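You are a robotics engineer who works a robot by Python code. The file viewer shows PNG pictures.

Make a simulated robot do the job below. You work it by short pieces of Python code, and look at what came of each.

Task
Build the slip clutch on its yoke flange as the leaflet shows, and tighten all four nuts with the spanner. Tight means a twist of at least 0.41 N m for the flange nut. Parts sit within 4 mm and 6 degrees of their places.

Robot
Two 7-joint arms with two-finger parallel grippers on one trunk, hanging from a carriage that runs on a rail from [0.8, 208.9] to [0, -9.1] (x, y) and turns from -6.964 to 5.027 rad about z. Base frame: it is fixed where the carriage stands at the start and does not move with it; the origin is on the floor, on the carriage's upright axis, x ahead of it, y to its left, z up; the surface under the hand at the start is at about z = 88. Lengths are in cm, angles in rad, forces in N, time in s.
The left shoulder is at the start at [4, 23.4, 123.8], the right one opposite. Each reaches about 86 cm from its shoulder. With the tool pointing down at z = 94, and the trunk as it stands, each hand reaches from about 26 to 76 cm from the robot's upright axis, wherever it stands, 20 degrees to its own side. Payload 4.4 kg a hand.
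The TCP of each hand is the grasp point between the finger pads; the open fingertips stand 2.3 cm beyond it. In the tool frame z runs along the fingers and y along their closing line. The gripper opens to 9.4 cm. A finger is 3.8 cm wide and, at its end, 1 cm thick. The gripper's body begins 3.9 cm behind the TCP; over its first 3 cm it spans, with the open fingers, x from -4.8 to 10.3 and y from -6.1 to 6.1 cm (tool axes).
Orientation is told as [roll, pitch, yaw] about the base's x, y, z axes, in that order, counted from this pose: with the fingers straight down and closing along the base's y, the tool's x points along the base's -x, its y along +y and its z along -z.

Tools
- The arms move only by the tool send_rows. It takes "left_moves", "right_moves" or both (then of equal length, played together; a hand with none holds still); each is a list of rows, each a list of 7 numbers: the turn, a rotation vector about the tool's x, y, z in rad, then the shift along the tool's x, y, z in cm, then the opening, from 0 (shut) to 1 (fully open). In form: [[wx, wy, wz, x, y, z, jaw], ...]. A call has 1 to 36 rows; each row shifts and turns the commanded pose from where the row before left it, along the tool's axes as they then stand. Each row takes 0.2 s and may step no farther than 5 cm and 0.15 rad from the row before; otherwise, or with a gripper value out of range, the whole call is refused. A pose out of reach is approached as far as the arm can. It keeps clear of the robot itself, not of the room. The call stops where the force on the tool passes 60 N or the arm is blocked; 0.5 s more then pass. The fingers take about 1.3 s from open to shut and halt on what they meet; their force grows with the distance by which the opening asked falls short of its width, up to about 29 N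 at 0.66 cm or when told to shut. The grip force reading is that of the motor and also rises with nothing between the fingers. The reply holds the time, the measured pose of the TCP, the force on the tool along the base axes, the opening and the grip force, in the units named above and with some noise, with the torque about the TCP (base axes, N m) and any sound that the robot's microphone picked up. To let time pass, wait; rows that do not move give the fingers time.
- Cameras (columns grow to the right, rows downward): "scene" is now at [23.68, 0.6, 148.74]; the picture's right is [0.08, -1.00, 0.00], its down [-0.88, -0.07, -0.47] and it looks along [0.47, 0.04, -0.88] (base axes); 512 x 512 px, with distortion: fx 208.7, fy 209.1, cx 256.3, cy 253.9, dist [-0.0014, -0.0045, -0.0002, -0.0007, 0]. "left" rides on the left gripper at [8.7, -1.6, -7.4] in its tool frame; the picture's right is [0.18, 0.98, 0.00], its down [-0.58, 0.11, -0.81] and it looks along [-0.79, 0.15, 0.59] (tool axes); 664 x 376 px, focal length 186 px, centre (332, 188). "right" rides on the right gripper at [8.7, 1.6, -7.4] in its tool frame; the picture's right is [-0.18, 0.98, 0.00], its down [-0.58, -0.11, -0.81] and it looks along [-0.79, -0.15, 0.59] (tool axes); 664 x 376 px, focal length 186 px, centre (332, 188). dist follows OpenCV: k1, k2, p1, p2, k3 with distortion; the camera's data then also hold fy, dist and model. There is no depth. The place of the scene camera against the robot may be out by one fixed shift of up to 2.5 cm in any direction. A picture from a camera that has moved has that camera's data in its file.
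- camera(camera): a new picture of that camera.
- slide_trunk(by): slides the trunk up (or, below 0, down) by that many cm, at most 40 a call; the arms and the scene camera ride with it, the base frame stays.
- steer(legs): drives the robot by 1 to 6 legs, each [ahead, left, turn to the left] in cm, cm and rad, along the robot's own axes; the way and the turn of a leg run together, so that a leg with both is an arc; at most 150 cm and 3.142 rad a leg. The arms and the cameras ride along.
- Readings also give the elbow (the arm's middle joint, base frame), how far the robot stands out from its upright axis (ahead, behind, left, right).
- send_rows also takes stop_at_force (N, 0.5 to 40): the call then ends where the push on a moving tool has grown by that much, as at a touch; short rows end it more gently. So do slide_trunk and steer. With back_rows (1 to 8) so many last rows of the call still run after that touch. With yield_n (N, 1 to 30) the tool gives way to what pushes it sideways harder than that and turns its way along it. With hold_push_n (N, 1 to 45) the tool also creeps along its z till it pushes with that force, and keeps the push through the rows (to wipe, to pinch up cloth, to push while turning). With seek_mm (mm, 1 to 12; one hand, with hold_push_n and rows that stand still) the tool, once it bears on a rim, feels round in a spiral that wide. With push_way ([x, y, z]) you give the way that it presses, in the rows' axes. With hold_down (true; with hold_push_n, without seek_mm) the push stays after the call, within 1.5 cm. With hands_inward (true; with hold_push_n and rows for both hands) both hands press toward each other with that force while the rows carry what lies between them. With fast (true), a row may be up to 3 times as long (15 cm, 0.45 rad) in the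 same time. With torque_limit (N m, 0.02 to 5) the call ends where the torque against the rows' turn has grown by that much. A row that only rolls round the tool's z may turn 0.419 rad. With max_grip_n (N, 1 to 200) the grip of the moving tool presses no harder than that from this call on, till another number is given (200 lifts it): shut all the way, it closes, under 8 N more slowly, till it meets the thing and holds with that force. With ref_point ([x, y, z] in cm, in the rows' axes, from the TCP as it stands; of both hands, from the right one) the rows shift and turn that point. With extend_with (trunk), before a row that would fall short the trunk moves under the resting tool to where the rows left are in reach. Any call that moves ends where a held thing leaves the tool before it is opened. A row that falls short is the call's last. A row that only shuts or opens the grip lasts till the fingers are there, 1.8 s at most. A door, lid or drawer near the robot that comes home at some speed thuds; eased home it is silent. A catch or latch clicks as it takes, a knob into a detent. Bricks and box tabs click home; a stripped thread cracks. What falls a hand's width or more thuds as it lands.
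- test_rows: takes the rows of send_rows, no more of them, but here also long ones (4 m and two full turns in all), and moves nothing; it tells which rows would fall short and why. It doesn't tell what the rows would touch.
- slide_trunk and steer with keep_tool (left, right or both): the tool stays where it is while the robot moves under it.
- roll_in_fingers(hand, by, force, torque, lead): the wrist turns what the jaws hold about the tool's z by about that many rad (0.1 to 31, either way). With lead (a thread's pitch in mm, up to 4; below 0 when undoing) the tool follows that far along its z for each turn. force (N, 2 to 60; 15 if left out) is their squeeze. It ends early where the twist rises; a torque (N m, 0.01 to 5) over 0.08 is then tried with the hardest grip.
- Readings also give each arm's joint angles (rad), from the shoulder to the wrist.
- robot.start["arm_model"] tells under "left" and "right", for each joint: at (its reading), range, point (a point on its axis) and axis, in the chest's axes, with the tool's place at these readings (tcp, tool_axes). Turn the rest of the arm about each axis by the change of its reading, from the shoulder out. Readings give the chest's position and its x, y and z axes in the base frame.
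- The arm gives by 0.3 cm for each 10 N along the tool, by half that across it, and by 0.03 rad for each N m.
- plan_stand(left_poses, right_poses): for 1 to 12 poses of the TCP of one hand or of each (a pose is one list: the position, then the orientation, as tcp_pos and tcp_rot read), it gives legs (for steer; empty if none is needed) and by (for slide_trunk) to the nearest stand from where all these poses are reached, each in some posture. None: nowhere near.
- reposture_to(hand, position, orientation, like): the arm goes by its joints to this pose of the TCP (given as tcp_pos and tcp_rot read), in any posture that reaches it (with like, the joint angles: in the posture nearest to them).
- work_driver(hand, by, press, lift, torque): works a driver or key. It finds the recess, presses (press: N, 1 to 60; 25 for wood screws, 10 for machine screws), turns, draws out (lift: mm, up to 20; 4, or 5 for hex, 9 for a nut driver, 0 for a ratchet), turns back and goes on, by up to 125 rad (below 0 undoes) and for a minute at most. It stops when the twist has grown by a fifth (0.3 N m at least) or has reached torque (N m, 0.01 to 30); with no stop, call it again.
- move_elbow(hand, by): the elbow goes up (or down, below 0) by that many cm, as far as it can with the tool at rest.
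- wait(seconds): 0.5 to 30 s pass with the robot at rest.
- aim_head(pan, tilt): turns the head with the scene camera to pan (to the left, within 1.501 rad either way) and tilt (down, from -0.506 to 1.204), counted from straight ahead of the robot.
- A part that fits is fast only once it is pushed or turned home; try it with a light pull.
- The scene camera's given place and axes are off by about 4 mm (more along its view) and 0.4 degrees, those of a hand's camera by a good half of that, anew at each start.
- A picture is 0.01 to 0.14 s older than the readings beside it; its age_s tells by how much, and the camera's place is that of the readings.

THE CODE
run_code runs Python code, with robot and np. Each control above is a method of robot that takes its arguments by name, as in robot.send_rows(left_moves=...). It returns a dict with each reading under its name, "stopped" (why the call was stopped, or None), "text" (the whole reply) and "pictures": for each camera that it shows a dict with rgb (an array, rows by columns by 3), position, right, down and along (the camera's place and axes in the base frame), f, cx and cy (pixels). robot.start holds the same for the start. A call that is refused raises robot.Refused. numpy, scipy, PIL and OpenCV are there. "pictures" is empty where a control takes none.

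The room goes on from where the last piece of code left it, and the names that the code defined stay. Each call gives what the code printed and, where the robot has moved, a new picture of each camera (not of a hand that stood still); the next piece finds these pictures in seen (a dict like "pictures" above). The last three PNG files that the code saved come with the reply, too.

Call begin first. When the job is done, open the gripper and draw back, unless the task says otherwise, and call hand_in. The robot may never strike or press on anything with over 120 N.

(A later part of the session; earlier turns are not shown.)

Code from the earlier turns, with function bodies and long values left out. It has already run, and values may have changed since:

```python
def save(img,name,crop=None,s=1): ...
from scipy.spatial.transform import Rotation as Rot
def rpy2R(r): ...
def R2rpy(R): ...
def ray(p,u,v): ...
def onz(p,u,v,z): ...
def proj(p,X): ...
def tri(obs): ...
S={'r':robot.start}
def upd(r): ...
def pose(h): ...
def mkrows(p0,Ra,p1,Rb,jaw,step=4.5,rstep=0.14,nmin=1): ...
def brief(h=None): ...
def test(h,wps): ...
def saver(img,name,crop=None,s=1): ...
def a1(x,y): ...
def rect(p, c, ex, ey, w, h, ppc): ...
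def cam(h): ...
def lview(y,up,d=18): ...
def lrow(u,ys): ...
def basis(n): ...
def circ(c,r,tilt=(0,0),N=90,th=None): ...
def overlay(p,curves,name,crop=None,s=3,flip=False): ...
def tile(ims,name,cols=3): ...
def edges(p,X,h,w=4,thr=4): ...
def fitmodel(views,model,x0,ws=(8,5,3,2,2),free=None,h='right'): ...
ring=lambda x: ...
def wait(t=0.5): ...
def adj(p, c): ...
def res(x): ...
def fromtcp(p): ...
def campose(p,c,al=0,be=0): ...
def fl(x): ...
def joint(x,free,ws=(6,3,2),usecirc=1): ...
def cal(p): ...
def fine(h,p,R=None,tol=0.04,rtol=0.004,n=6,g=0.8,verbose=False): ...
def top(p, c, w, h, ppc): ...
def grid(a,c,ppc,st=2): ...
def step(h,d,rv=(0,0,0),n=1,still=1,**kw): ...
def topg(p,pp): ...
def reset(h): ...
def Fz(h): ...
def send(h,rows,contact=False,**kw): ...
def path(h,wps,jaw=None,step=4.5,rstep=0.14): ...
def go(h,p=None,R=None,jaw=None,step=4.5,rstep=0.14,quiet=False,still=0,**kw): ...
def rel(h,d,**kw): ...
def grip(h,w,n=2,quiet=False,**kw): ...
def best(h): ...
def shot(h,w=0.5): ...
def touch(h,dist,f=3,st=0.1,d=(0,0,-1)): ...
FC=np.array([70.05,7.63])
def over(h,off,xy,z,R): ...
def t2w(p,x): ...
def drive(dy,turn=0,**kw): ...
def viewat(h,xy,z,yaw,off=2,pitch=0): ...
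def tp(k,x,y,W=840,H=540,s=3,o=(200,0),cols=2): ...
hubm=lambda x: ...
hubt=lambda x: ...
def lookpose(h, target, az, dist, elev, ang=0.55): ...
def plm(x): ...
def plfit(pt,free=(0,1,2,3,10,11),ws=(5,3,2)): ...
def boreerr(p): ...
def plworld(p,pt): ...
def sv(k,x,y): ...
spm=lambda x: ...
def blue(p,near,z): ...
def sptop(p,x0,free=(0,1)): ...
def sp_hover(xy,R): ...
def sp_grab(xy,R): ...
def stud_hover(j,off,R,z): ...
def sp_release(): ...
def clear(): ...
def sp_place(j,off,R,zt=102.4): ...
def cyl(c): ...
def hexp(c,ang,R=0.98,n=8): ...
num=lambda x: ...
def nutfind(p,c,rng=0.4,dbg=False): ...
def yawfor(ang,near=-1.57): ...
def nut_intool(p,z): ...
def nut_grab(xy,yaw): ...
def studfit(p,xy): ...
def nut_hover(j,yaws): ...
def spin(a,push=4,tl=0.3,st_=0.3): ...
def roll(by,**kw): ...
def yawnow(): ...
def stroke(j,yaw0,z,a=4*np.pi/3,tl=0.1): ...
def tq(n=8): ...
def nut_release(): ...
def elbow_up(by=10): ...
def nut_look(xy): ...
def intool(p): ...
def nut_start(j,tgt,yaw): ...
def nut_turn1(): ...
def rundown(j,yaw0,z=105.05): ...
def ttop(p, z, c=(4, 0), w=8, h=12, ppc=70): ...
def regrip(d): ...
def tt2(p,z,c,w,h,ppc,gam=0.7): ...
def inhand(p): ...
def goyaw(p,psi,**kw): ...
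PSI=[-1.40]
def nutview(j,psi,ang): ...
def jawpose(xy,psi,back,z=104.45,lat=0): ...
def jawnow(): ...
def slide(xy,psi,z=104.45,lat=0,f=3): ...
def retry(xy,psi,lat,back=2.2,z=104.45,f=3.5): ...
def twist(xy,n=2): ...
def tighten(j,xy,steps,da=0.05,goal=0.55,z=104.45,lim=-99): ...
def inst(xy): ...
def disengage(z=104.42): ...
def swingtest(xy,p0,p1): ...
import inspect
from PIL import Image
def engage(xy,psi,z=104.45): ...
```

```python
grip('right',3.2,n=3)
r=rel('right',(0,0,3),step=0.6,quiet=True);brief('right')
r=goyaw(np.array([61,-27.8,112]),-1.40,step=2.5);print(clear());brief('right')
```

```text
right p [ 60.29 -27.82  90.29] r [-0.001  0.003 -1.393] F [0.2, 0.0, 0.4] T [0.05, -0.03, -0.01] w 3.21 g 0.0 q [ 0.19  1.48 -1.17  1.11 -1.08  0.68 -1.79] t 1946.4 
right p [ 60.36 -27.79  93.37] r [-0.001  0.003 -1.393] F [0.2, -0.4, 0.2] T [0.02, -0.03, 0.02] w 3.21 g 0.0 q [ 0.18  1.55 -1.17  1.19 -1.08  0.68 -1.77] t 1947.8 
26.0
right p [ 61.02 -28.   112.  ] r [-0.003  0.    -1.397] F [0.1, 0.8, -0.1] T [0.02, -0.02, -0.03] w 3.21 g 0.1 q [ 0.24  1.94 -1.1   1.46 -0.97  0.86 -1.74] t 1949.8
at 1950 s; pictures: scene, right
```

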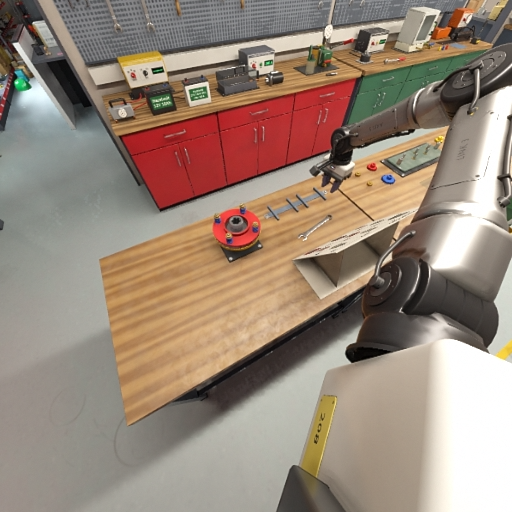

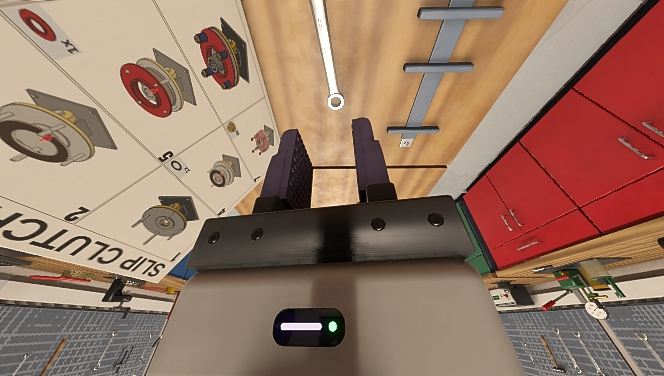

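```python
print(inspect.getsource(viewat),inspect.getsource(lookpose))
goyaw(np.array([66,-20,118]),-1.40);grip('right',9.4,n=2,quiet=True)
R=rpy2R((0,0,-1.40));t=np.r_[FC[:2],116]-R@np.array([-1,1.0,0]);print(t)
test('right',[(t,(0,0,-1.40))])
r=goyaw(t,-1.40);brief('right');print(clear())
p=shot('right');Image.fromarray(p['rgb'][:220,180:500]).resize((1280,880),Image.BICUBIC).save('top.png')
```

```text
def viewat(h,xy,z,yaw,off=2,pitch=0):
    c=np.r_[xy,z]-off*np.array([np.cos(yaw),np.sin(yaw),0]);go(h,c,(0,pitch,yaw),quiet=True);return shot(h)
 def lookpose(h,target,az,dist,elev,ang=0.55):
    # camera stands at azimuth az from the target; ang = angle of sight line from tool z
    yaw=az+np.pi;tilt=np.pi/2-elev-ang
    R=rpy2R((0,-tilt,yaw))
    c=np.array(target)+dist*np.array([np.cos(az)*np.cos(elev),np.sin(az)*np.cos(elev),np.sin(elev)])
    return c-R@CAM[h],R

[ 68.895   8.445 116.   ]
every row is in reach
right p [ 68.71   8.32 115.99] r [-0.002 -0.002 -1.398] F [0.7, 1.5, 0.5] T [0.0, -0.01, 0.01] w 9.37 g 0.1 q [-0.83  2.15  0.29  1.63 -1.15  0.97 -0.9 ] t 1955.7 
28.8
at 1956 s; pictures: scene, right, top.png
```

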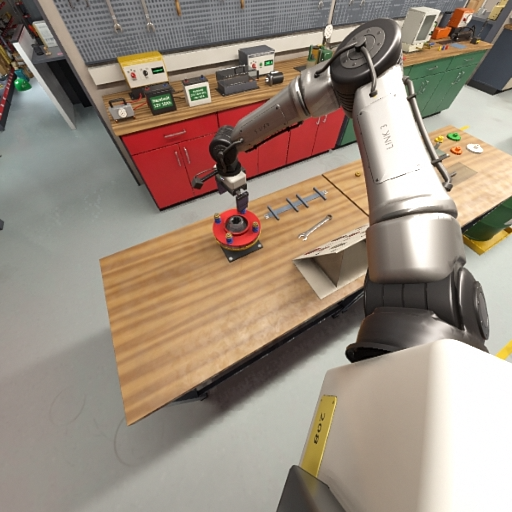

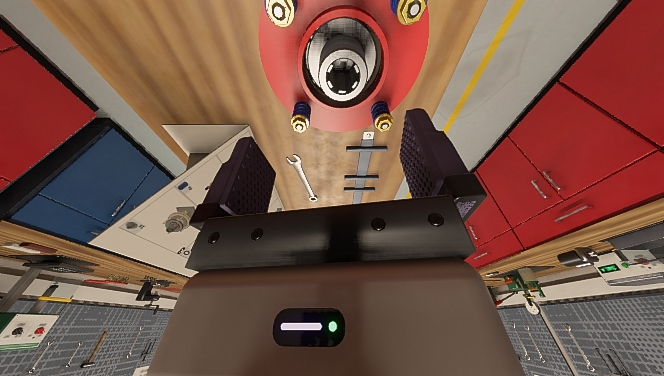

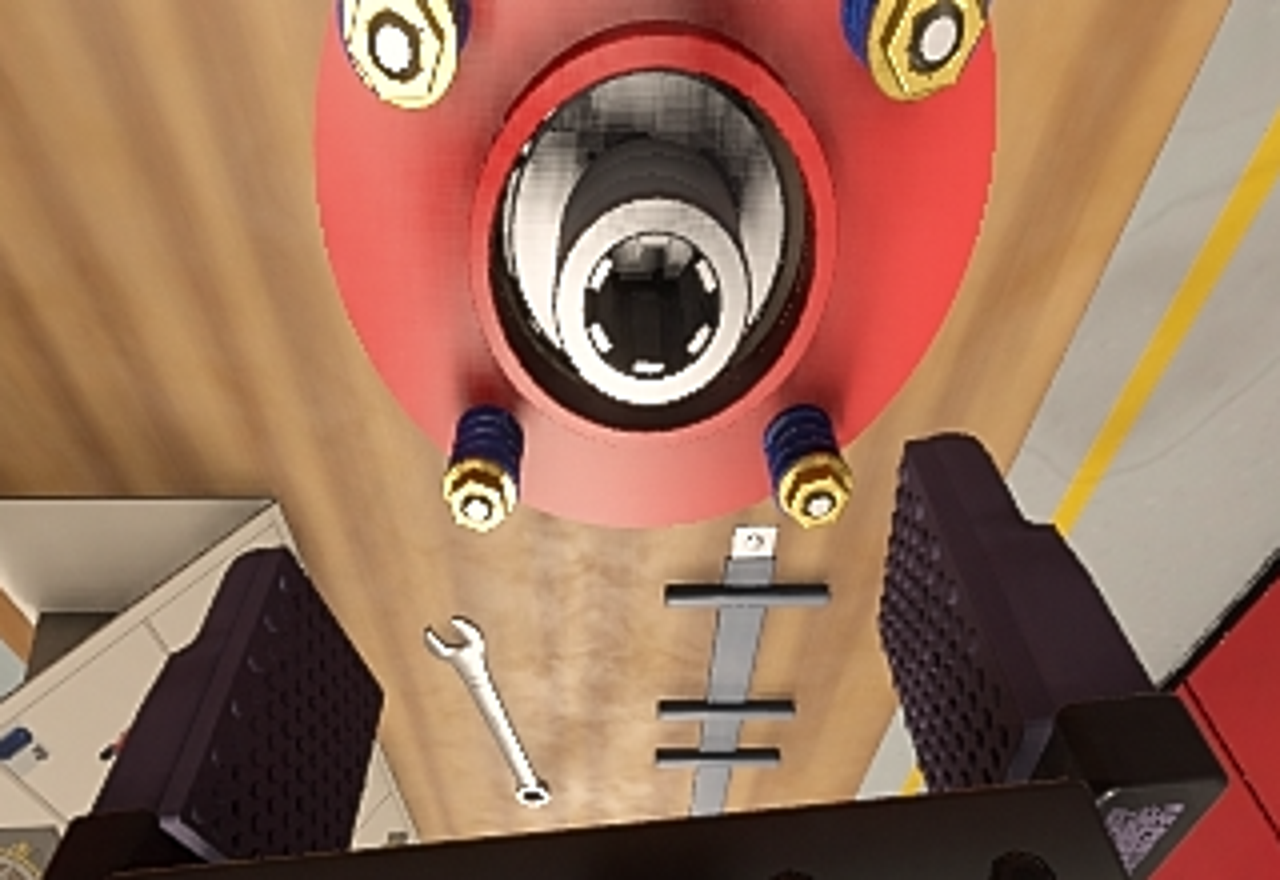

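```python
goyaw(np.array([66,8,118]),-0.6)
drive(18,0.2);PSI[0]=yawnow()
for az in (2.6,2.9,3.14):
    c,R=lookpose('right',(*FC[:2],98),az,24,0.3,ang=0.45);print(az,c,Rot.from_matrix(R@np.linalg.inv(rpy2R((0,0,0)))).as_euler('xyz'))
    test('right',[(np.r_[c[:2],118],R),(c,R)])
```

```text
None [0.27, 40.11, 0.797]
left p [ 14.    95.6  135.61] r [0.001 0.    0.797] F [0.5, -0.3, -0.1] T [0.01, 0.0, -0.01] w 9.39 g 0.1 q [ 1.56  0.9  -1.12  1.83 -1.46  2.   -2.19] t 1961.0 
right p [ 67.75  39.66 117.81] r [-0.003 -0.004 -0.395] F [-1.4, 0.6, 0.1] T [0.0, -0.03, -0.04] w 9.37 g 0.0 q [-0.74  2.05  0.33  1.75 -1.27  1.08 -1.59] t 1961.0 
2.6 [ 59.3    12.23  106.414] [ 0.    -0.821 -0.542]
every row is in reach
2.9 [ 58.42    8.848 106.414] [ 0.    -0.821 -0.242]
every row is in reach
3.14 [ 58.464   6.048 106.414] [ 0.    -0.821 -0.002]
every row is in reach
at 1961 s; pictures: scene, right, left
```

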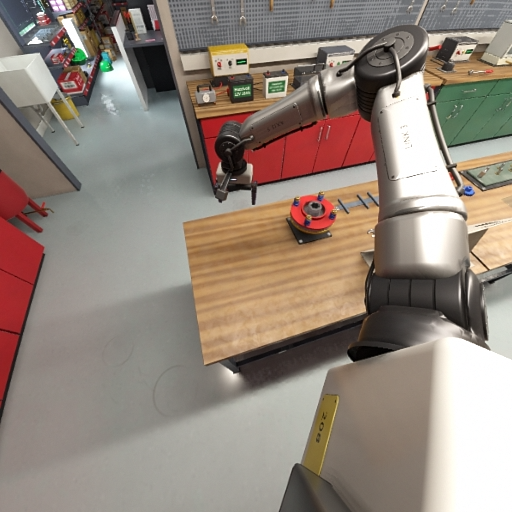

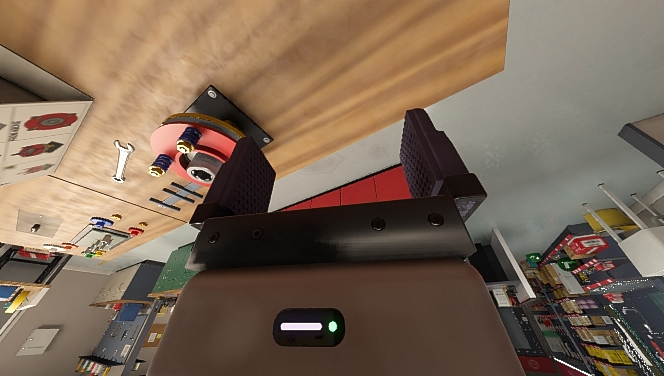

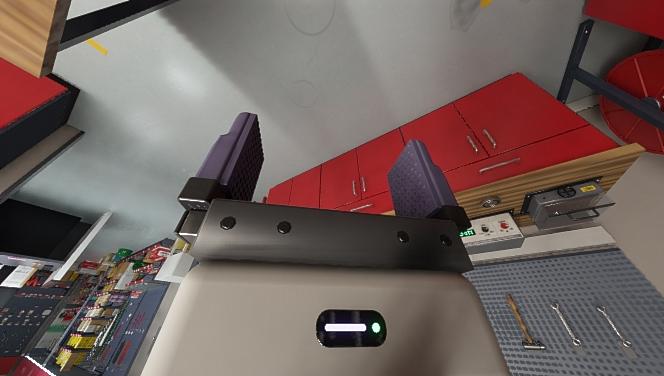

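```python
c,R=lookpose('right',(*FC[:2],98),2.05,29,0.25,ang=0.62);print(c,np.linalg.norm(c[:2]-FC[:2]))
test('right',[(np.r_[c[:2],116],R),(c,R)])
go('right',np.r_[c[:2],116],R,quiet=True);r=go('right',c,R,step=2,stop_at_force=5);print(clear())
p=shot('right')
d=np.r_[FC[:2],98]-p['position'];uu=p['cx']+p['f']*(d@p['right'])/(d@p['along']);vv=p['cy']+p['f']*(d@p['down'])/(d@p['along']);print(uu,vv)
uu,vv=int(uu),int(vv)
Image.fromarray(p['rgb'][max(vv-70,0):vv+60,uu-100:uu+100][::-1,::-1]).resize((1400,910),Image.BICUBIC).save('side.png')
```

```text
[ 60.941  21.691 105.129] 16.75365825620378
every row is in reach
right p [ 60.88  21.81 105.1 ] r [-0.003 -0.701 -1.088] F [-0.3, 0.7, 1.1] T [-0.01, 0.05, 0.01] w 9.37 g 0.1 q [-0.88  1.94  0.02  2.06 -2.13  1.34 -0.3 ] t 1967.6 
35.8
351.83860412825857 122.24656867645153
at 1968 s; pictures: scene, right, side.png
```

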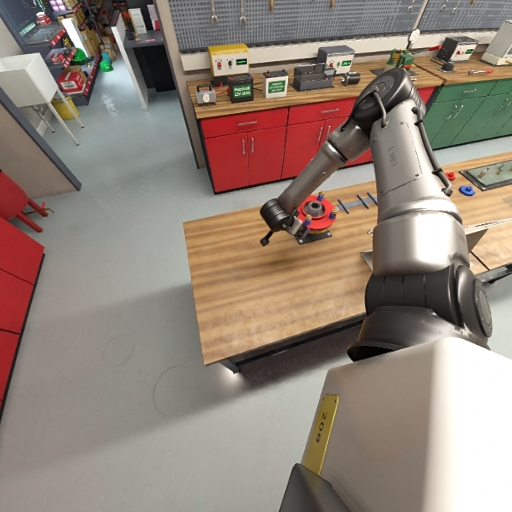

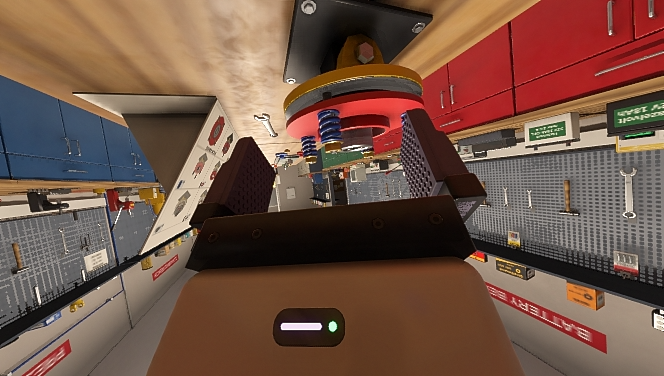

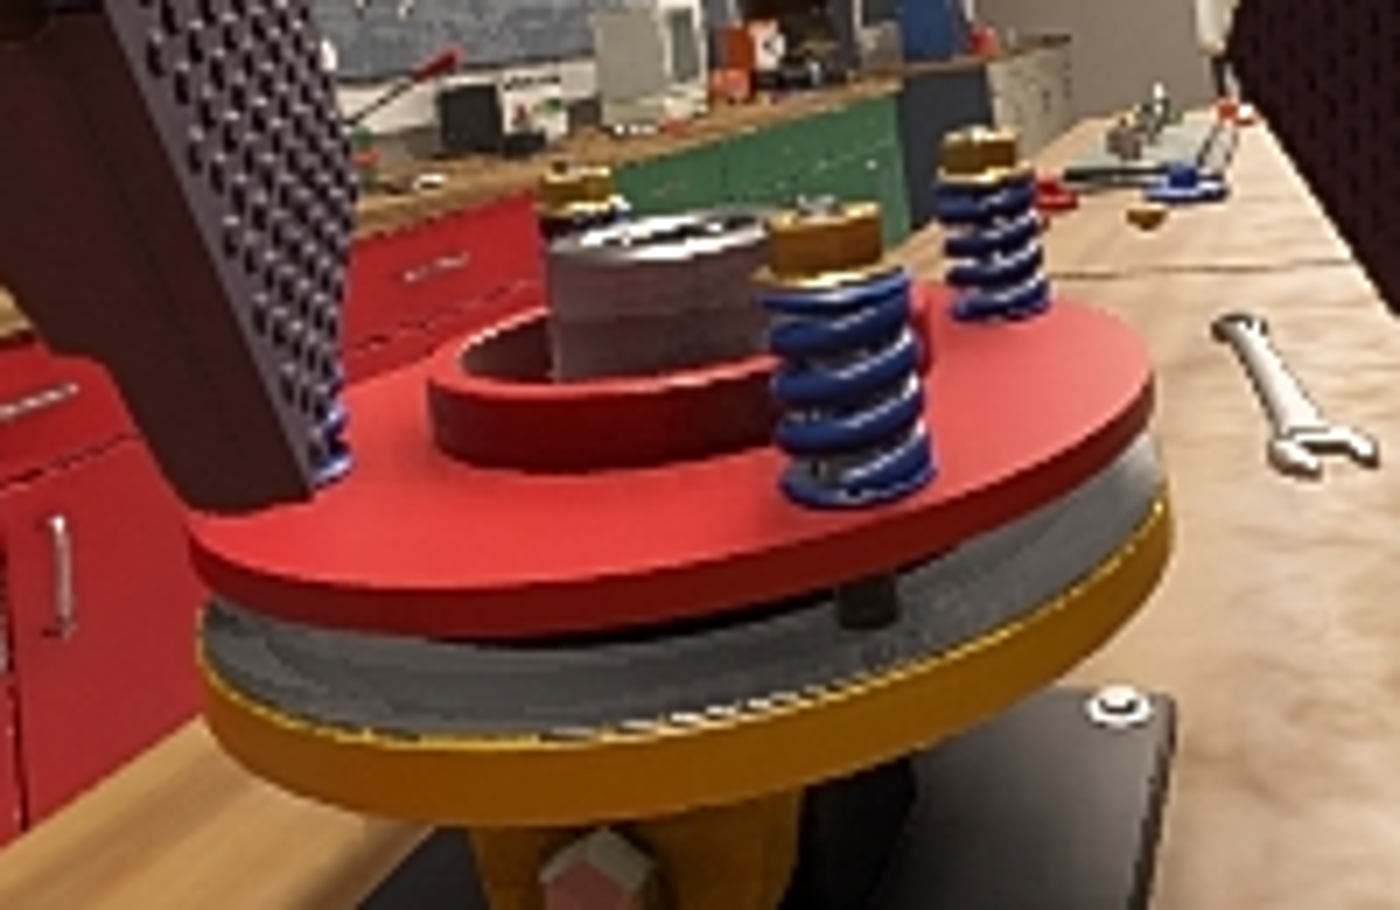

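```python
go('right',np.r_[c[:2]+[-3,5],120],R,quiet=True)
go('right',(52,48,124),(0,0,-0.3));wait(1)
print(S['r']['right_width'],S['r']['left_width'],clear())
p=robot.camera(camera='scene')['pictures']['scene']
Image.fromarray(p['rgb'][160:290,260:420]).resize((1280,1040),Image.BICUBIC).save('final.png')
```

```text
right p [ 52.15  47.5  124.12] r [-0.001  0.004 -0.299] F [1.0, 0.3, -0.3] T [0.0, -0.01, -0.01] w 9.37 g 0.0 q [-0.68  2.17  0.55  2.16 -1.28  1.14 -1.17] t 1971.4 
9.37 9.39 41.8
at 1972 s; pictures: scene, right, final.png
```

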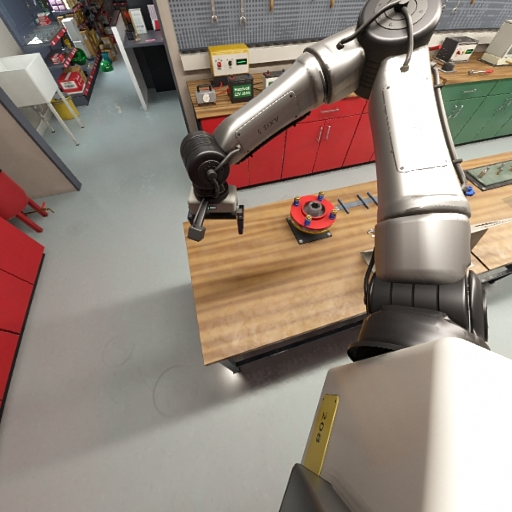

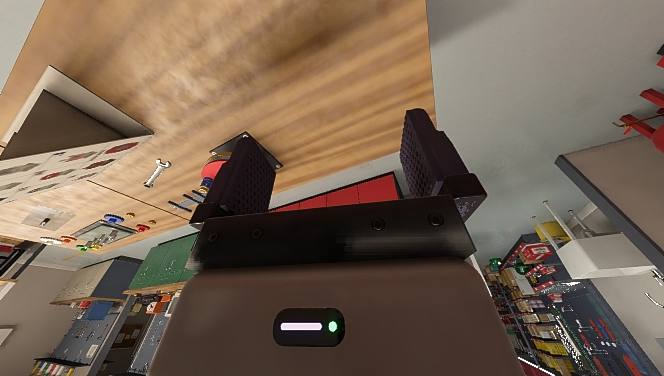

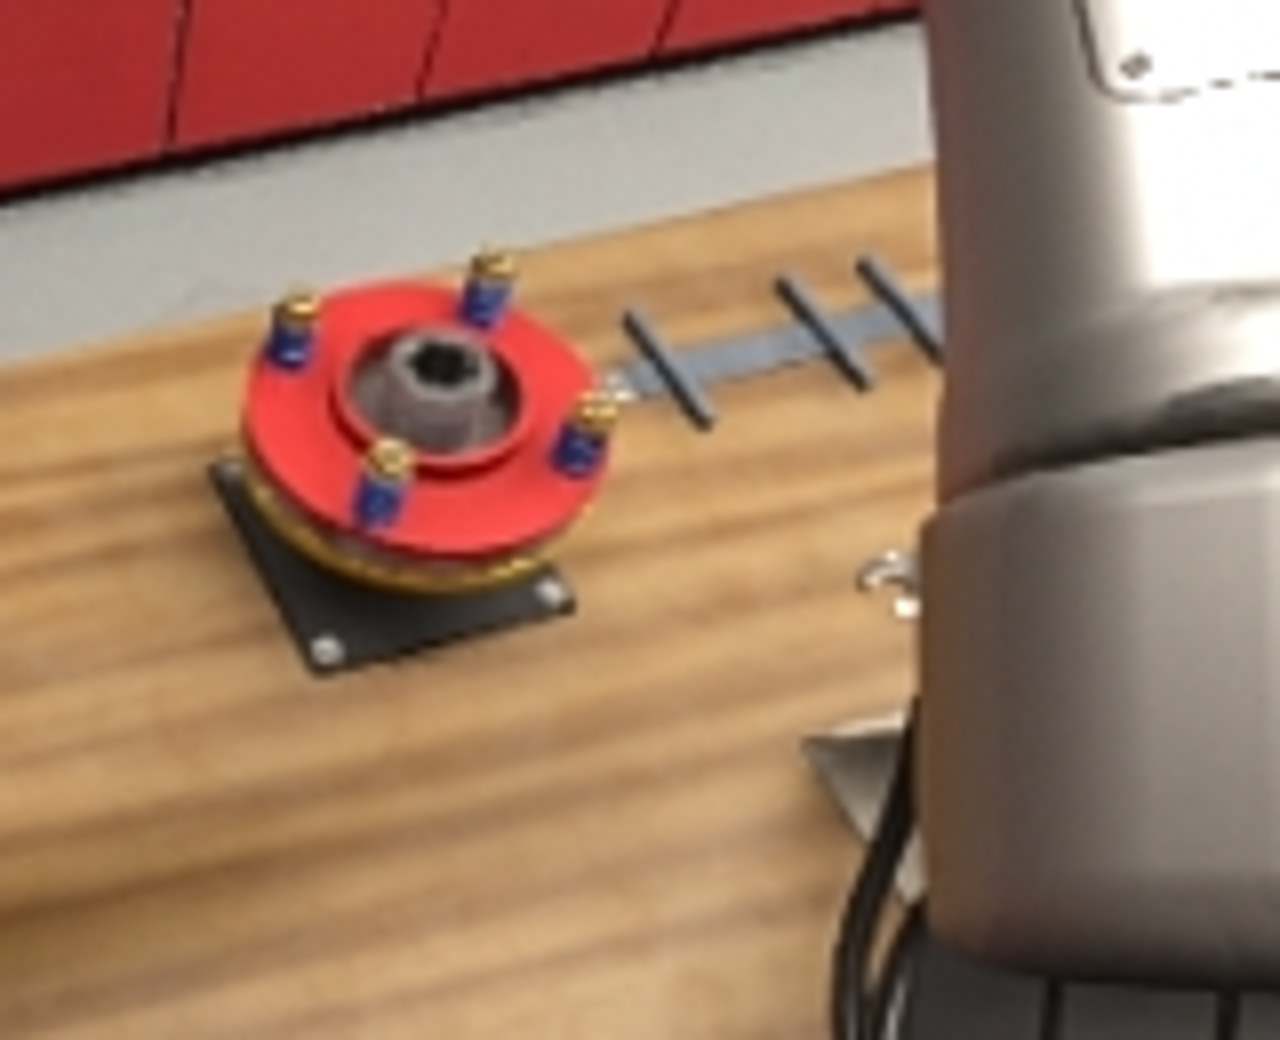

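Request:
hand_in()

```text
Handed in.
```

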